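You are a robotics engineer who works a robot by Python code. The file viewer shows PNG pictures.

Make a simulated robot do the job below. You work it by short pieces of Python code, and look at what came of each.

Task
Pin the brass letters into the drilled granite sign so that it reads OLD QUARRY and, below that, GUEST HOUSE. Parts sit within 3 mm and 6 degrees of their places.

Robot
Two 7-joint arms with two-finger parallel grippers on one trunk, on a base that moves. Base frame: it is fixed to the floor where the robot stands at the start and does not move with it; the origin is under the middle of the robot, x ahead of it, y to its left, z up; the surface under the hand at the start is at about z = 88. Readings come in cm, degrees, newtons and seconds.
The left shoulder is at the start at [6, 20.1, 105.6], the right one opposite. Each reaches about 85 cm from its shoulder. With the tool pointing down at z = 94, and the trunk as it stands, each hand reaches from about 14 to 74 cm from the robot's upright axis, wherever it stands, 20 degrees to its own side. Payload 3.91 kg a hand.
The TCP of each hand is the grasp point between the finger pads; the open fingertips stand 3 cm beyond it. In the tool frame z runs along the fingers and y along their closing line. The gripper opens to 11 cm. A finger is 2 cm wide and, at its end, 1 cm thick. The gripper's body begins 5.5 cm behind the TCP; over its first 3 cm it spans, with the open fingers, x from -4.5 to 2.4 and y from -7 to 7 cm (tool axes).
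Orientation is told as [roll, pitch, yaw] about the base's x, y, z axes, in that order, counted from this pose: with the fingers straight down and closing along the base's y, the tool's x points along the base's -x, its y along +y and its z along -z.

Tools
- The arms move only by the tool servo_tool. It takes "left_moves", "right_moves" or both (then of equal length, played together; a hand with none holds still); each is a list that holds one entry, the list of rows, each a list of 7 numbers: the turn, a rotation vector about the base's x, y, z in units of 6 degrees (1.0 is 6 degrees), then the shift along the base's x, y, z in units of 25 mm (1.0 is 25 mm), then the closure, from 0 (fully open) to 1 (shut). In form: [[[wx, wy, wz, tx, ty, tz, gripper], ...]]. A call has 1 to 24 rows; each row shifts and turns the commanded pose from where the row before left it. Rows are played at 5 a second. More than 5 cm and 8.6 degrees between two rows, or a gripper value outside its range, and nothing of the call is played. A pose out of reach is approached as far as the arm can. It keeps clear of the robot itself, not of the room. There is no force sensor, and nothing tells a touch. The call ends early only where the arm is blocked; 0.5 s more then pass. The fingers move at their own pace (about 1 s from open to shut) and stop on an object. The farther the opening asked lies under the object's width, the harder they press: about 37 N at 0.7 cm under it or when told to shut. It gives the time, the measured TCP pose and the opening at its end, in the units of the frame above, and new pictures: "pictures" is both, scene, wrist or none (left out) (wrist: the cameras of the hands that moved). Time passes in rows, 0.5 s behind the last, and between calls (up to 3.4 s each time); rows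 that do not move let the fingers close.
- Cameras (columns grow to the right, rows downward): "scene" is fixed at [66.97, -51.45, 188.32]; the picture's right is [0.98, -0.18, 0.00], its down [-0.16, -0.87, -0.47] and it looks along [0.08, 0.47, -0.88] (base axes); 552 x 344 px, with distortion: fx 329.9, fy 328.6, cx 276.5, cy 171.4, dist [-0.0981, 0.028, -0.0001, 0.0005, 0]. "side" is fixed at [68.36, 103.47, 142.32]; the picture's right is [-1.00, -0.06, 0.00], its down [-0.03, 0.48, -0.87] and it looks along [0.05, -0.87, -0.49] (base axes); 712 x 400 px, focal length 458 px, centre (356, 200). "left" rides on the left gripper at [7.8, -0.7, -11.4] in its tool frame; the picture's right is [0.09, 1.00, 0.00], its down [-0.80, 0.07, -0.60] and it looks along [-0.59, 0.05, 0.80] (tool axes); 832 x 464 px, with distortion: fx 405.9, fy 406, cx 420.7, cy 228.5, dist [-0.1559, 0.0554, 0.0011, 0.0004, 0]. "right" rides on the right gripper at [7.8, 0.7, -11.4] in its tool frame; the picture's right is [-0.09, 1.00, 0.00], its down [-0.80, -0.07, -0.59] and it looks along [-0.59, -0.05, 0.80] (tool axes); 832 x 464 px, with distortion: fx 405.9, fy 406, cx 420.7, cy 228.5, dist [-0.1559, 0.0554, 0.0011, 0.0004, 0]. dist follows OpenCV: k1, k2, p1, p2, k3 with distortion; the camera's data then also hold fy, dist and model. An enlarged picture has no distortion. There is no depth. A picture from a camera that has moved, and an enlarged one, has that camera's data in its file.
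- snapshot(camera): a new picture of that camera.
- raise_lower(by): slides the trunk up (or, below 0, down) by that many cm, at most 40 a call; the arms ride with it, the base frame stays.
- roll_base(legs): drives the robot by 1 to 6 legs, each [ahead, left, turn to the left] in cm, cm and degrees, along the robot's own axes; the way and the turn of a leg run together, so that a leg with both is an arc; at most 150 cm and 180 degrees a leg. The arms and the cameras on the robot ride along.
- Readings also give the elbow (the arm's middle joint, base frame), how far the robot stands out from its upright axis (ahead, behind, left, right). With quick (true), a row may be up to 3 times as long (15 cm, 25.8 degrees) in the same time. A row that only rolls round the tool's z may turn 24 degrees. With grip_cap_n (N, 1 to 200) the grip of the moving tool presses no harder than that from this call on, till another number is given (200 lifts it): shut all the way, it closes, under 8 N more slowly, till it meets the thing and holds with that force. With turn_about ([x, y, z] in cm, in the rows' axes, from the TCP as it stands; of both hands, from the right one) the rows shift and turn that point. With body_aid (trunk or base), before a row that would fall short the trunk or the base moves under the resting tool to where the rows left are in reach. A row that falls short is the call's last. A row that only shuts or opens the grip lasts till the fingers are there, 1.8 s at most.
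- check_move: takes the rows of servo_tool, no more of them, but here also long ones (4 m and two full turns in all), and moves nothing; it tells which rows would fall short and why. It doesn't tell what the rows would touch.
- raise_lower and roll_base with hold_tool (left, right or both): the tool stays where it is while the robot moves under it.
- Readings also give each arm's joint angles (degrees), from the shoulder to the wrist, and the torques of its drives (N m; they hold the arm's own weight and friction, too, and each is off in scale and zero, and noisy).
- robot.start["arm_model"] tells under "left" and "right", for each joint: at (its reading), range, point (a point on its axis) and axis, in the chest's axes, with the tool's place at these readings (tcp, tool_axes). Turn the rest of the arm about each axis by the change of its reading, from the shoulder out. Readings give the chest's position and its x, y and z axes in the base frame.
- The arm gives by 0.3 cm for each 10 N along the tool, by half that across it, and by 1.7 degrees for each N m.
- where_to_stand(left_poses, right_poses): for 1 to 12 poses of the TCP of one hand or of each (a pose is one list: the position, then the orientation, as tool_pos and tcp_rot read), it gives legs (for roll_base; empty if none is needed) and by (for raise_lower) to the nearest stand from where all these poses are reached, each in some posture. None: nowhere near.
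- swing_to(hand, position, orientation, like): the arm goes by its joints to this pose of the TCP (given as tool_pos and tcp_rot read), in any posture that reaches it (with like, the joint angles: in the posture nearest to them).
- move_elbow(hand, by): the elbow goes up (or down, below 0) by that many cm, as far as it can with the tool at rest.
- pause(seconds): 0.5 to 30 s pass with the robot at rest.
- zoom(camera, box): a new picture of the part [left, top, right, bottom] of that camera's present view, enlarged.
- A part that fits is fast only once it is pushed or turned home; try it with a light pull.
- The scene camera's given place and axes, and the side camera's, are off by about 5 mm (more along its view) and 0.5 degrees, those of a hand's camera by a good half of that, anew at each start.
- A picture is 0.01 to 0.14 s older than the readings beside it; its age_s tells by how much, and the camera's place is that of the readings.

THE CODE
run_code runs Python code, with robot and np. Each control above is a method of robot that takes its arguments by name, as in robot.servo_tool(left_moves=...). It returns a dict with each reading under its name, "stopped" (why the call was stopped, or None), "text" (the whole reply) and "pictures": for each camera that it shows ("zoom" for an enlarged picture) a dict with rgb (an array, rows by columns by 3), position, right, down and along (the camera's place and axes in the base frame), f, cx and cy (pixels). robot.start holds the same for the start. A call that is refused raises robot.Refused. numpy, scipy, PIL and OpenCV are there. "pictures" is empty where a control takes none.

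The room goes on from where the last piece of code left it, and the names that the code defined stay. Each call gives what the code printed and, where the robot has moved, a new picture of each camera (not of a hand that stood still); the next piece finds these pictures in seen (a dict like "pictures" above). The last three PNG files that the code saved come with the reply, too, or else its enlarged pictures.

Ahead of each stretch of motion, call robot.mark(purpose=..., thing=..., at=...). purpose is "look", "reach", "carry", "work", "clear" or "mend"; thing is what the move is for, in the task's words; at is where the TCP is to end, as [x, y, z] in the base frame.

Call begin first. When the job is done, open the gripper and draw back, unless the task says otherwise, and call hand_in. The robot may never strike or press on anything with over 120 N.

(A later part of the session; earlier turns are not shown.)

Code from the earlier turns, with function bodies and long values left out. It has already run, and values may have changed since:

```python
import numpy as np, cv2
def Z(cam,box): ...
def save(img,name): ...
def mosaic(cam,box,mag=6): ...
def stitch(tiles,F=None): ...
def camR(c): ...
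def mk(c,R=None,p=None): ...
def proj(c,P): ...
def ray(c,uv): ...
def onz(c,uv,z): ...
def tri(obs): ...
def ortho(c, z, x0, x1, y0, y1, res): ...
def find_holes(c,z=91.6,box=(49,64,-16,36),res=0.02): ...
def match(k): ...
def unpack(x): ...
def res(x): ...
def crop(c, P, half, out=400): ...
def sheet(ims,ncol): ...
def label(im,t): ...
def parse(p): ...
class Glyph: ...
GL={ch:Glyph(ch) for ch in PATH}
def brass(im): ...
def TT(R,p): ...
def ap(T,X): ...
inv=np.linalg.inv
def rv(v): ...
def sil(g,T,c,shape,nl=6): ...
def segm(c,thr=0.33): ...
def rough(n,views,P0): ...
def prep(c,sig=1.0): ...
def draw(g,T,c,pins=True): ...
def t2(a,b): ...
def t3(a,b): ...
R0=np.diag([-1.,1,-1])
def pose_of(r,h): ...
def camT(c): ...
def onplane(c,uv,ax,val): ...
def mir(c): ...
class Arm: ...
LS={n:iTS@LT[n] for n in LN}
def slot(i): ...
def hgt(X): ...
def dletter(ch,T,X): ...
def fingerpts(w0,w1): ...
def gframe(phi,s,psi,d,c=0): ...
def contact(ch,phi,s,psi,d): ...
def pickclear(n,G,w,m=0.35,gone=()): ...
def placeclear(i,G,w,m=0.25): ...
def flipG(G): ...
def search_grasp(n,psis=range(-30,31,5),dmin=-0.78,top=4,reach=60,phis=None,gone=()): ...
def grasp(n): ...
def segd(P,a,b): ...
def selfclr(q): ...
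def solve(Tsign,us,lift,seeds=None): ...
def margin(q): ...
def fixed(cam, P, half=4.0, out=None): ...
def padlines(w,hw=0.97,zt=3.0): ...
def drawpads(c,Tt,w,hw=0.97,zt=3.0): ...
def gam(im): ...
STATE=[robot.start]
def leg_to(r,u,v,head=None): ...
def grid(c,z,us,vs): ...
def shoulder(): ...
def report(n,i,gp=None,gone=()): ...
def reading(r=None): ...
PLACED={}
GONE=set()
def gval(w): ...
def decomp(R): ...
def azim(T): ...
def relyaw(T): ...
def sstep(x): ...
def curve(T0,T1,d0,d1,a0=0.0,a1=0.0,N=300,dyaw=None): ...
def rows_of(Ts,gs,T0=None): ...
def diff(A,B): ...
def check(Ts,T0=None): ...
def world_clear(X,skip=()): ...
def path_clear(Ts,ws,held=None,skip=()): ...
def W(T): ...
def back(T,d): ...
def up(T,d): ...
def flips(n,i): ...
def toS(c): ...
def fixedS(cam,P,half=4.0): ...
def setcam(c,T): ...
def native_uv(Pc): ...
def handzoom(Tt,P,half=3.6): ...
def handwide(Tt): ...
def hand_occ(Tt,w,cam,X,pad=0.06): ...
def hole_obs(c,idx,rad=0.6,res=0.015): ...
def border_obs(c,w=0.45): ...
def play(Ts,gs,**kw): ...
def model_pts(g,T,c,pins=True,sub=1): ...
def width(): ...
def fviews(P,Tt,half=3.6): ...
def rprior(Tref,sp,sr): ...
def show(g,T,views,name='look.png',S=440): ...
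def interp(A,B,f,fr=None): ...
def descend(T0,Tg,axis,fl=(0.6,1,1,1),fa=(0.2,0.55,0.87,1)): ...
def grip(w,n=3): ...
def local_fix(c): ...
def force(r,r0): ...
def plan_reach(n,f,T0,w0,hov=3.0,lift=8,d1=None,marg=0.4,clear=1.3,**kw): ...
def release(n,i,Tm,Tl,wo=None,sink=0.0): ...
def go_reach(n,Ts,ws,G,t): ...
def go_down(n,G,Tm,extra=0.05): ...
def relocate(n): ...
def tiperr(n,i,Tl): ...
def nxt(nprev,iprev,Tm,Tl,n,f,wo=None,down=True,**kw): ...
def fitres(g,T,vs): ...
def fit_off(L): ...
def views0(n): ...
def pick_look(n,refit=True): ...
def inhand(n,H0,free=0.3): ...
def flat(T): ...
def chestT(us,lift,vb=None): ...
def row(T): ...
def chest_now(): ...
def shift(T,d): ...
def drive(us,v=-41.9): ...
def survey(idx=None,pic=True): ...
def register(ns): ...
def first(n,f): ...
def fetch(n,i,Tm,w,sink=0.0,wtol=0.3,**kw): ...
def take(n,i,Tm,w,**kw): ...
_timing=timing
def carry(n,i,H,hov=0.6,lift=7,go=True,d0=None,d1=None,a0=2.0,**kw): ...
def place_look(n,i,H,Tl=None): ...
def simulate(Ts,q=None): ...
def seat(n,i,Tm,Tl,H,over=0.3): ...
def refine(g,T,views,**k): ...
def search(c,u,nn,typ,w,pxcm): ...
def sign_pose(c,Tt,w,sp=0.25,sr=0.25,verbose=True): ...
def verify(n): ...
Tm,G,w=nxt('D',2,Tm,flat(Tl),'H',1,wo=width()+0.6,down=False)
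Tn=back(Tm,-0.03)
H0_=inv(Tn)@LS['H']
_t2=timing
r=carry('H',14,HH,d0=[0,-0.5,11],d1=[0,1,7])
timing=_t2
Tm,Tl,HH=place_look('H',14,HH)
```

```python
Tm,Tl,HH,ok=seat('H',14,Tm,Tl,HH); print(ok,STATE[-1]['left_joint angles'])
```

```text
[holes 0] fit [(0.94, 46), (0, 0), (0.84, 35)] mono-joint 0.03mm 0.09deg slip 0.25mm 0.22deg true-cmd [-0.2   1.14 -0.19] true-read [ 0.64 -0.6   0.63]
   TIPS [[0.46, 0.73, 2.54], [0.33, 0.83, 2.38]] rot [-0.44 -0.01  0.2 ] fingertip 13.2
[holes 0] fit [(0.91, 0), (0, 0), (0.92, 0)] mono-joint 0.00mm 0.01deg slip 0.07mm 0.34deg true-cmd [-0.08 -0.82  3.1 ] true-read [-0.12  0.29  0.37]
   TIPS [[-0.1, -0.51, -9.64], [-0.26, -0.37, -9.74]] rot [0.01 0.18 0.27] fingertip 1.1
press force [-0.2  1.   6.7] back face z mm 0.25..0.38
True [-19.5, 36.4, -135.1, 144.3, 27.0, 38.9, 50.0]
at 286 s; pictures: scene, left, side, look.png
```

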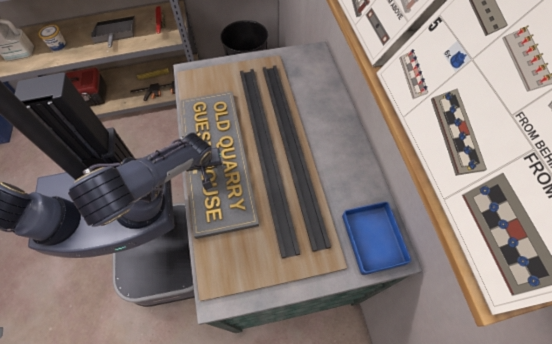

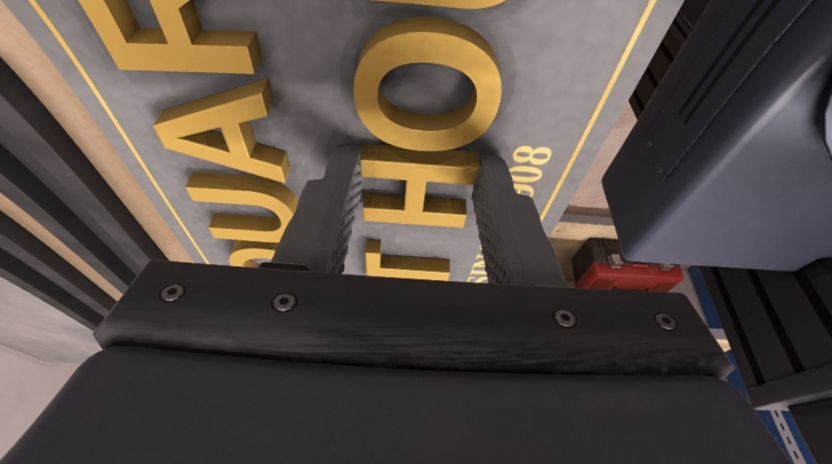

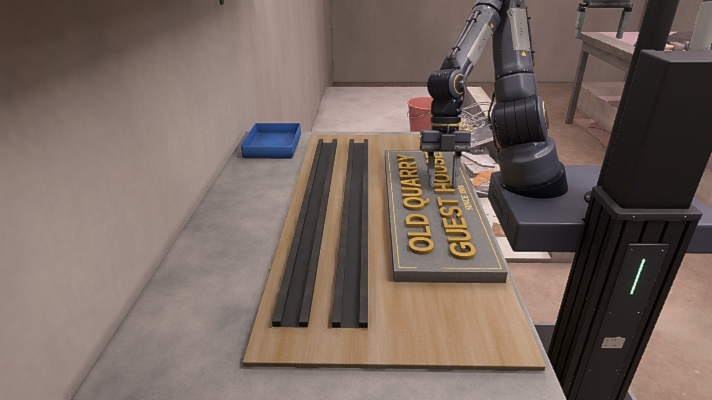

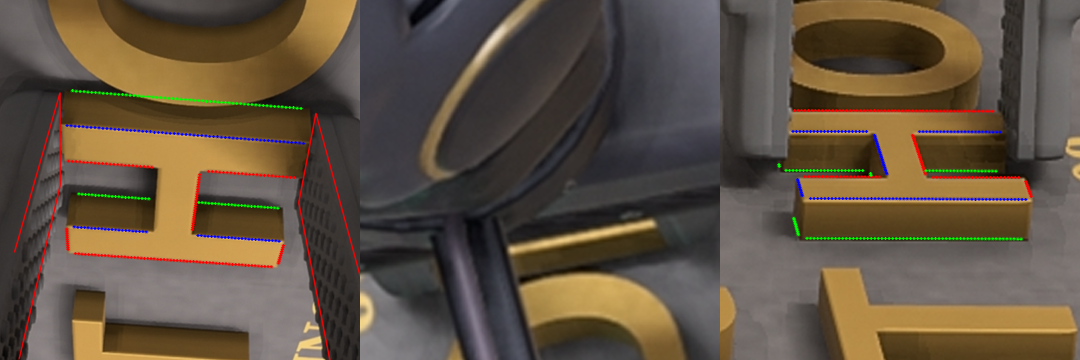

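```python
PLACED[14]=flat(Tl); wo=width()+0.65
Te=TT(rv([0,0,110])@R0,[44,-18,22])
Ts=timing(curve(Tm,Te,[0,0,14],[-6,8,0],3.0,0)); print(len(Ts),path_clear(Ts,wo)); simulate(Ts); t=check(Ts); print(t); assert 'every row' in t
release('H',14,Tm,flat(Tl),wo,sink=0.02)
robot.mark(purpose='clear',thing='brass letter H',at=W(Te))
r=play(Ts,[gval(wo)]*3+[0.0]*(len(Ts)-3)); print(r['left_width'],r['left_tool_pos'],r['left_elbow'])
survey()
```

```text
15 [ 0.5  3.   6.3  9.7 11.5 13.  14.3 15.4 16.6 17.8 19.1 20.8 21.4 21.8
 21.9]
sim: margin 3 self 2.9 err 4.47 elbow over sign 36 q_end [ -71.   54. -115.   97.   34.   92.   67.]
left hand would fall short: row 3, 4, 5, 6, 7, 8, 9, 10, 11, 12, 13, 14, 15 (row 3: joint 3 at its end (1 is at the shoulder); short by 1.2 cm and 1.0 degrees; another posture of the arm reaches the last pose; with body_aid the robot looks for a place from which the rows are in reach)
Traceback (most recent call last):
  File "code102", line 4, in <module>
    Ts=timing(curve(Tm,Te,[0,0,14],[-6,8,0],3.0,0)); print(len(Ts),path_clear(Ts,wo)); simulate(Ts); t=check(Ts); print(t); assert 'every row' in t
                                                                                                                                   ^^^^^^^^^^^^^^^^
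AssertionError
at 286 s; pictures: scene, side
```

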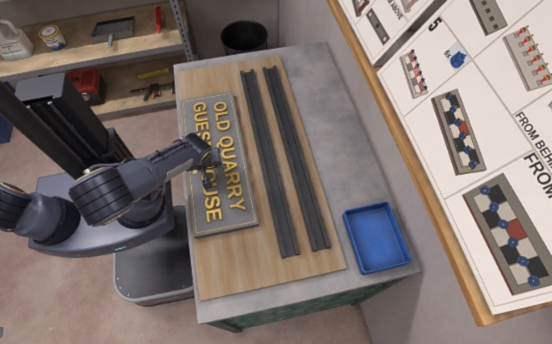

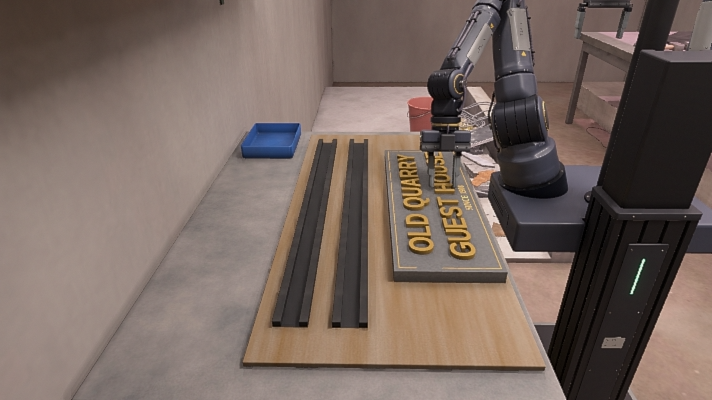

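```python
CAND=[]
for p,yaw in [([3,18,16],170),([-5,14,16],180),([-14,8,16],180),([3,14,20],180),([20,18,16],160)]:
    Te=TT(rv([0,0,yaw])@R0,p); Ts=timing(curve(Tm,Te,[0,0,8],[0,-3,-2],2.5,0)); t=check(Ts); print(p,len(Ts),path_clear(Ts,wo)[:4],t[:120]); CAND.append((Te,Ts,t))
```

```text
[3, 18, 16] 9 [0.5 2.9 5.5 7.2] every row is in reach
[-5, 14, 16] 9 [0.5 2.8 5.4 7.1] every row is in reach
[-14, 8, 16] 9 [0.5 3.  5.5 7.1] every row is in reach
[3, 14, 20] 9 [0.5 2.8 6.  9.4] every row is in reach
[20, 18, 16] 10 [0.5 2.9 5.1 6.6] every row is in reach
at 286 s; pictures: scene, side
```

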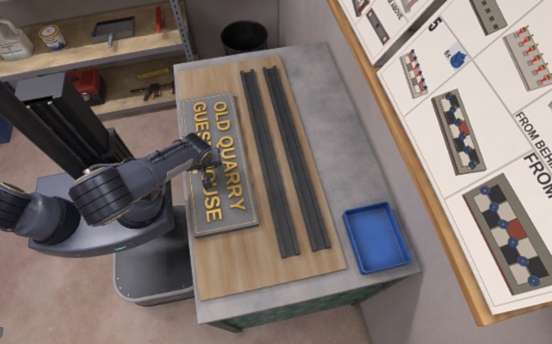

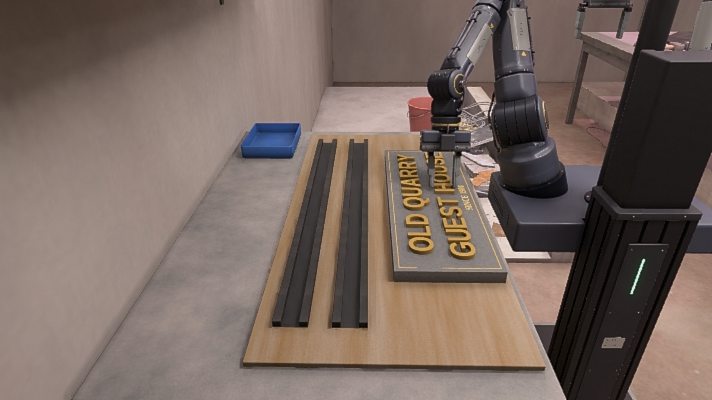

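```python
Te=TT(rv([0,0,175])@R0,[3,17,20]); Ts=timing(curve(Tm,Te,[0,0,8],[0,-3,-2],2.5,0)); t=check(Ts); print(t); assert 'every row' in t
release('H',14,Tm,flat(Tl),wo,sink=0.02)
robot.mark(purpose='clear',thing='brass letter H',at=W(Te))
r=play(Ts,[gval(wo)]*3+[0.0]*(len(Ts)-3)); print(r['left_width'],r['left_tool_pos'],r['left_elbow'])
survey()
```

```text
every row is in reach
11.01 [73.86, 8.02, 111.6] [46.79, -7.5, 136.89]
0 O [0.52, 0.96] [-0.06 -0.46 -0.05] [-0.02 -0.07  0.02]
1 L [0.62, 0.58] [-0.08  0.03  0.07] [-0.1   0.01 -0.13]
2 D [0.62, 0.97] [ 0.15 -0.19 -0.1 ] [ 0.01 -0.01 -0.07]
3 Q [0.64, 0.96] [ 0.31 -0.37 -0.03] [-0.08 -0.03 -0.03]
4 U [0.73, 0.85] [0.19 0.07 0.11] [-0.06  0.02 -0.15]
5 A [0.77, 0.6] [ 0.04 -0.46  0.13] [-0.11 -0.32  0.02]
6 R [0.82, 0.85] [0.13 0.3  0.09] [ 0.1  -0.13  0.35]
7 R [0.77, 0.82] [-0.51 -0.53  0.08] [-0.02 -0.1   0.14]
8 Y [0.7, 0.66] [-0.27 -0.26  0.1 ] [ 0.46  0.22 -0.64]
9 G [0.13, 0.95] [ 0.68 -0.04 -0.16] [-0.04 -0.16 -0.07]
10 U [0.67, 0.84] [ 0.02 -0.37  0.01] [-0.11 -0.03  0.12]
11 E [0.61, 0.57] [0.23 0.15 0.17] [ 0.06 -0.15 -0.1 ]
12 S [0.61, 0.88] [ 0.45 -0.15 -0.04] [-0.08 -0.05 -0.14]
13 T [0.72, 0.81] [-0.08 -0.51 -0.04] [ 0.15 -0.61 -0.01]
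14 H [0.77, 0.83] [-0.37 -0.46  0.  ] [ 0.09 -0.38  0.02]
15 O [0.77, 0.81] [-0.44 -0.16  0.05] [-0.04 -0.04 -0.02]
16 U [0.76, 0.75] [ 0.34 -0.42  0.04] [-0.06 -0.1  -0.07]
17 S [0.77, 0.77] [-0.33  0.42  0.13] [-0.04 -0.15  0.19]
18 E [0.81, 0.71] [-0.06 -0.1   0.18] [-0.15 -0.4   0.01]
at 290 s; pictures: scene, left, side, survey.png
```

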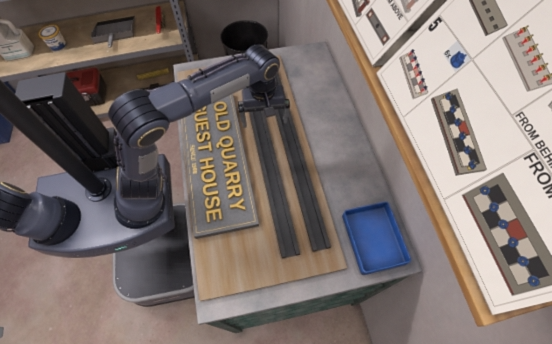

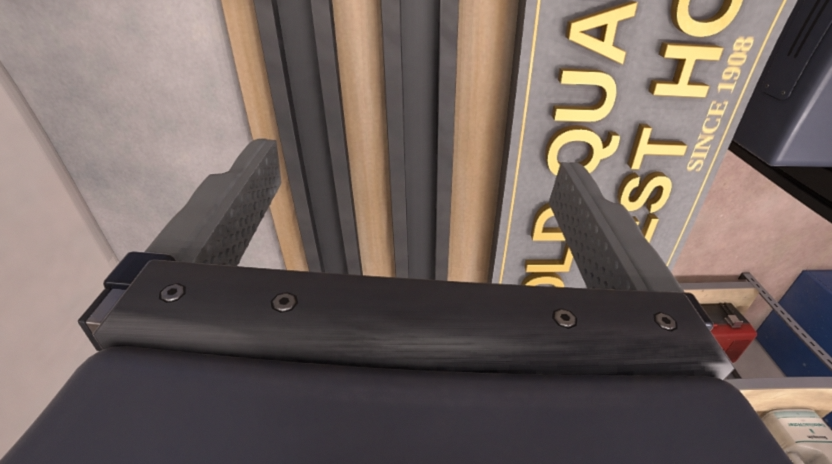

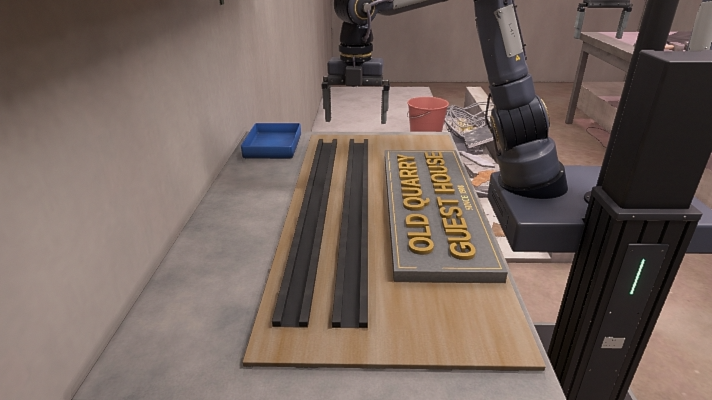

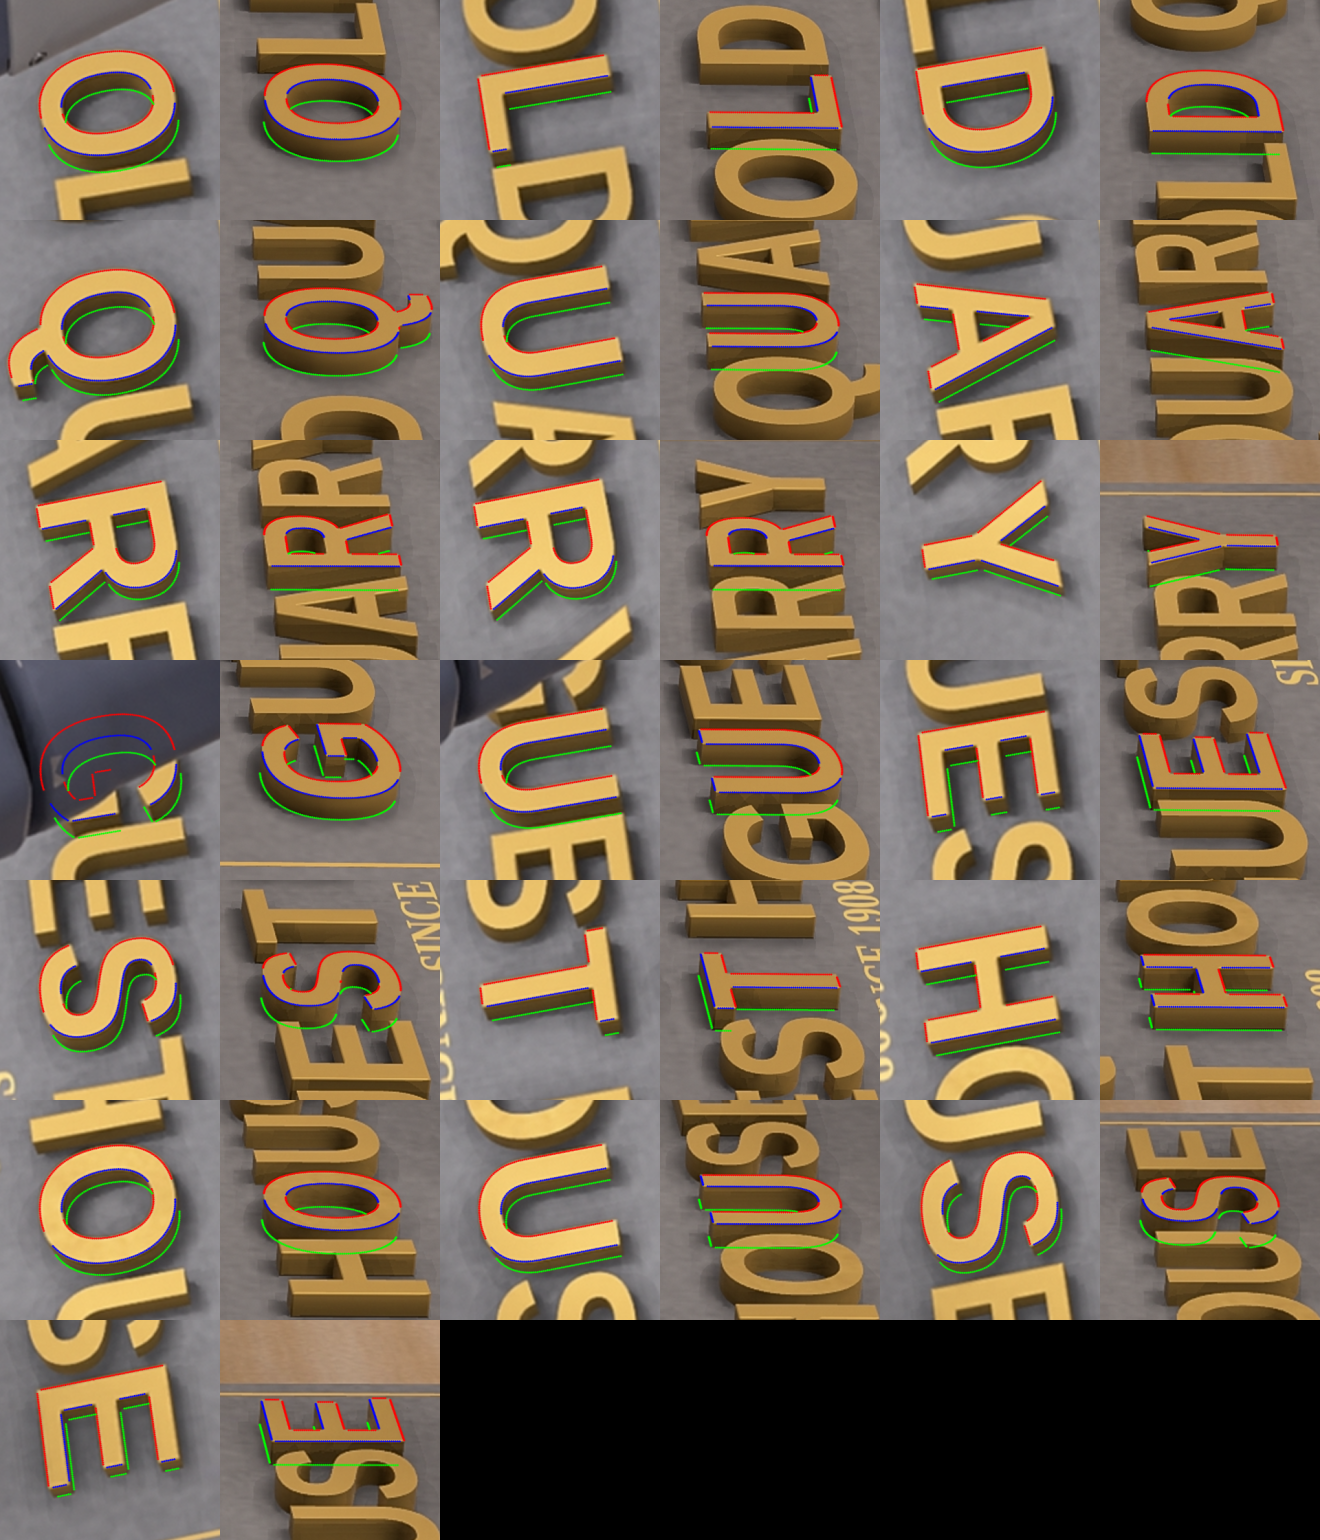

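```python
from PIL import Image
r1 = robot.snapshot(camera="scene")
r2 = robot.snapshot(camera="side")
a = r1["pictures"]["scene"]["rgb"]; b = r2["pictures"]["side"]["rgb"]
Image.fromarray(np.asarray(a).astype(np.uint8)).resize((1104,688), Image.LANCZOS).save("final_scene.png")
Image.fromarray(np.asarray(b).astype(np.uint8)).resize((1424,800), Image.LANCZOS).save("final_side.png")
print(r1["text"][:1500])
```

```text
taken
at 290 s; pictures: final_scene.png, final_side.png
```

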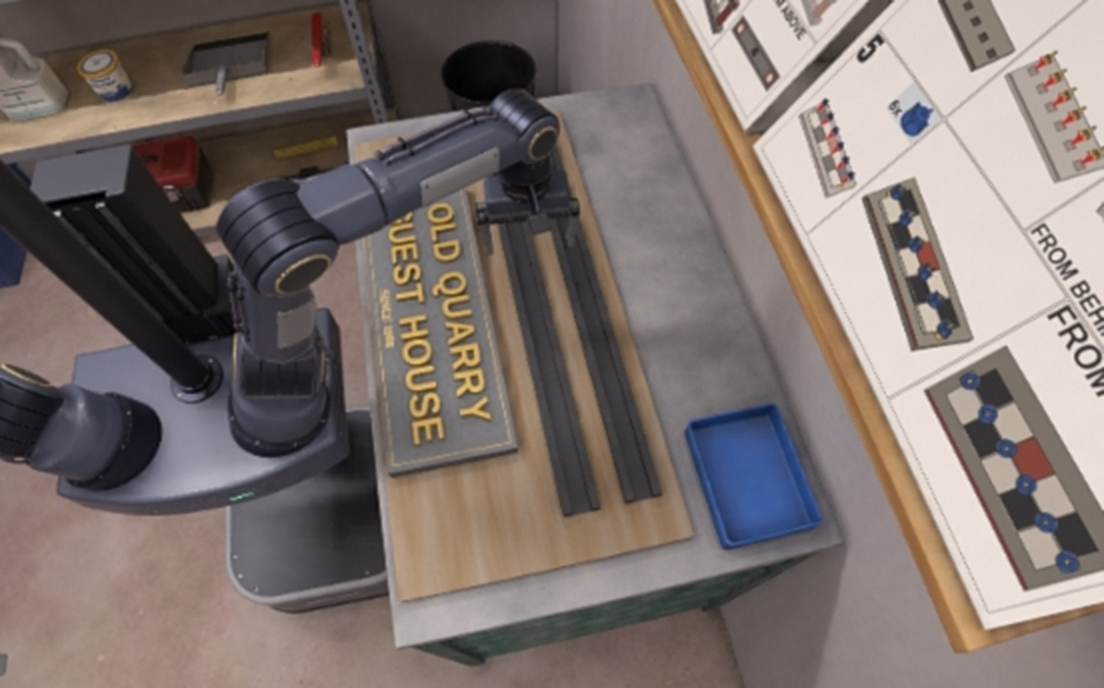

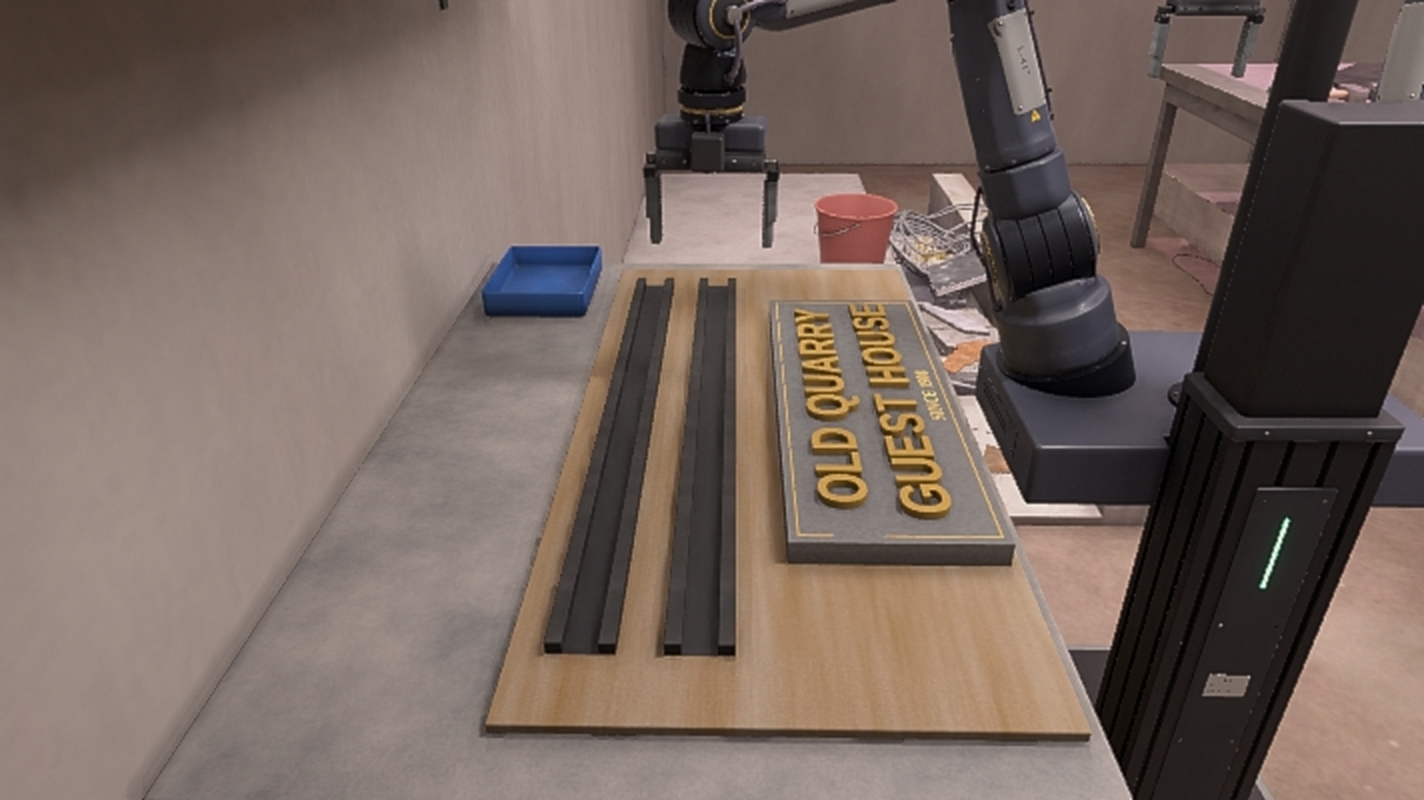

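Request:
hand_in()

```text
Handed in.
```

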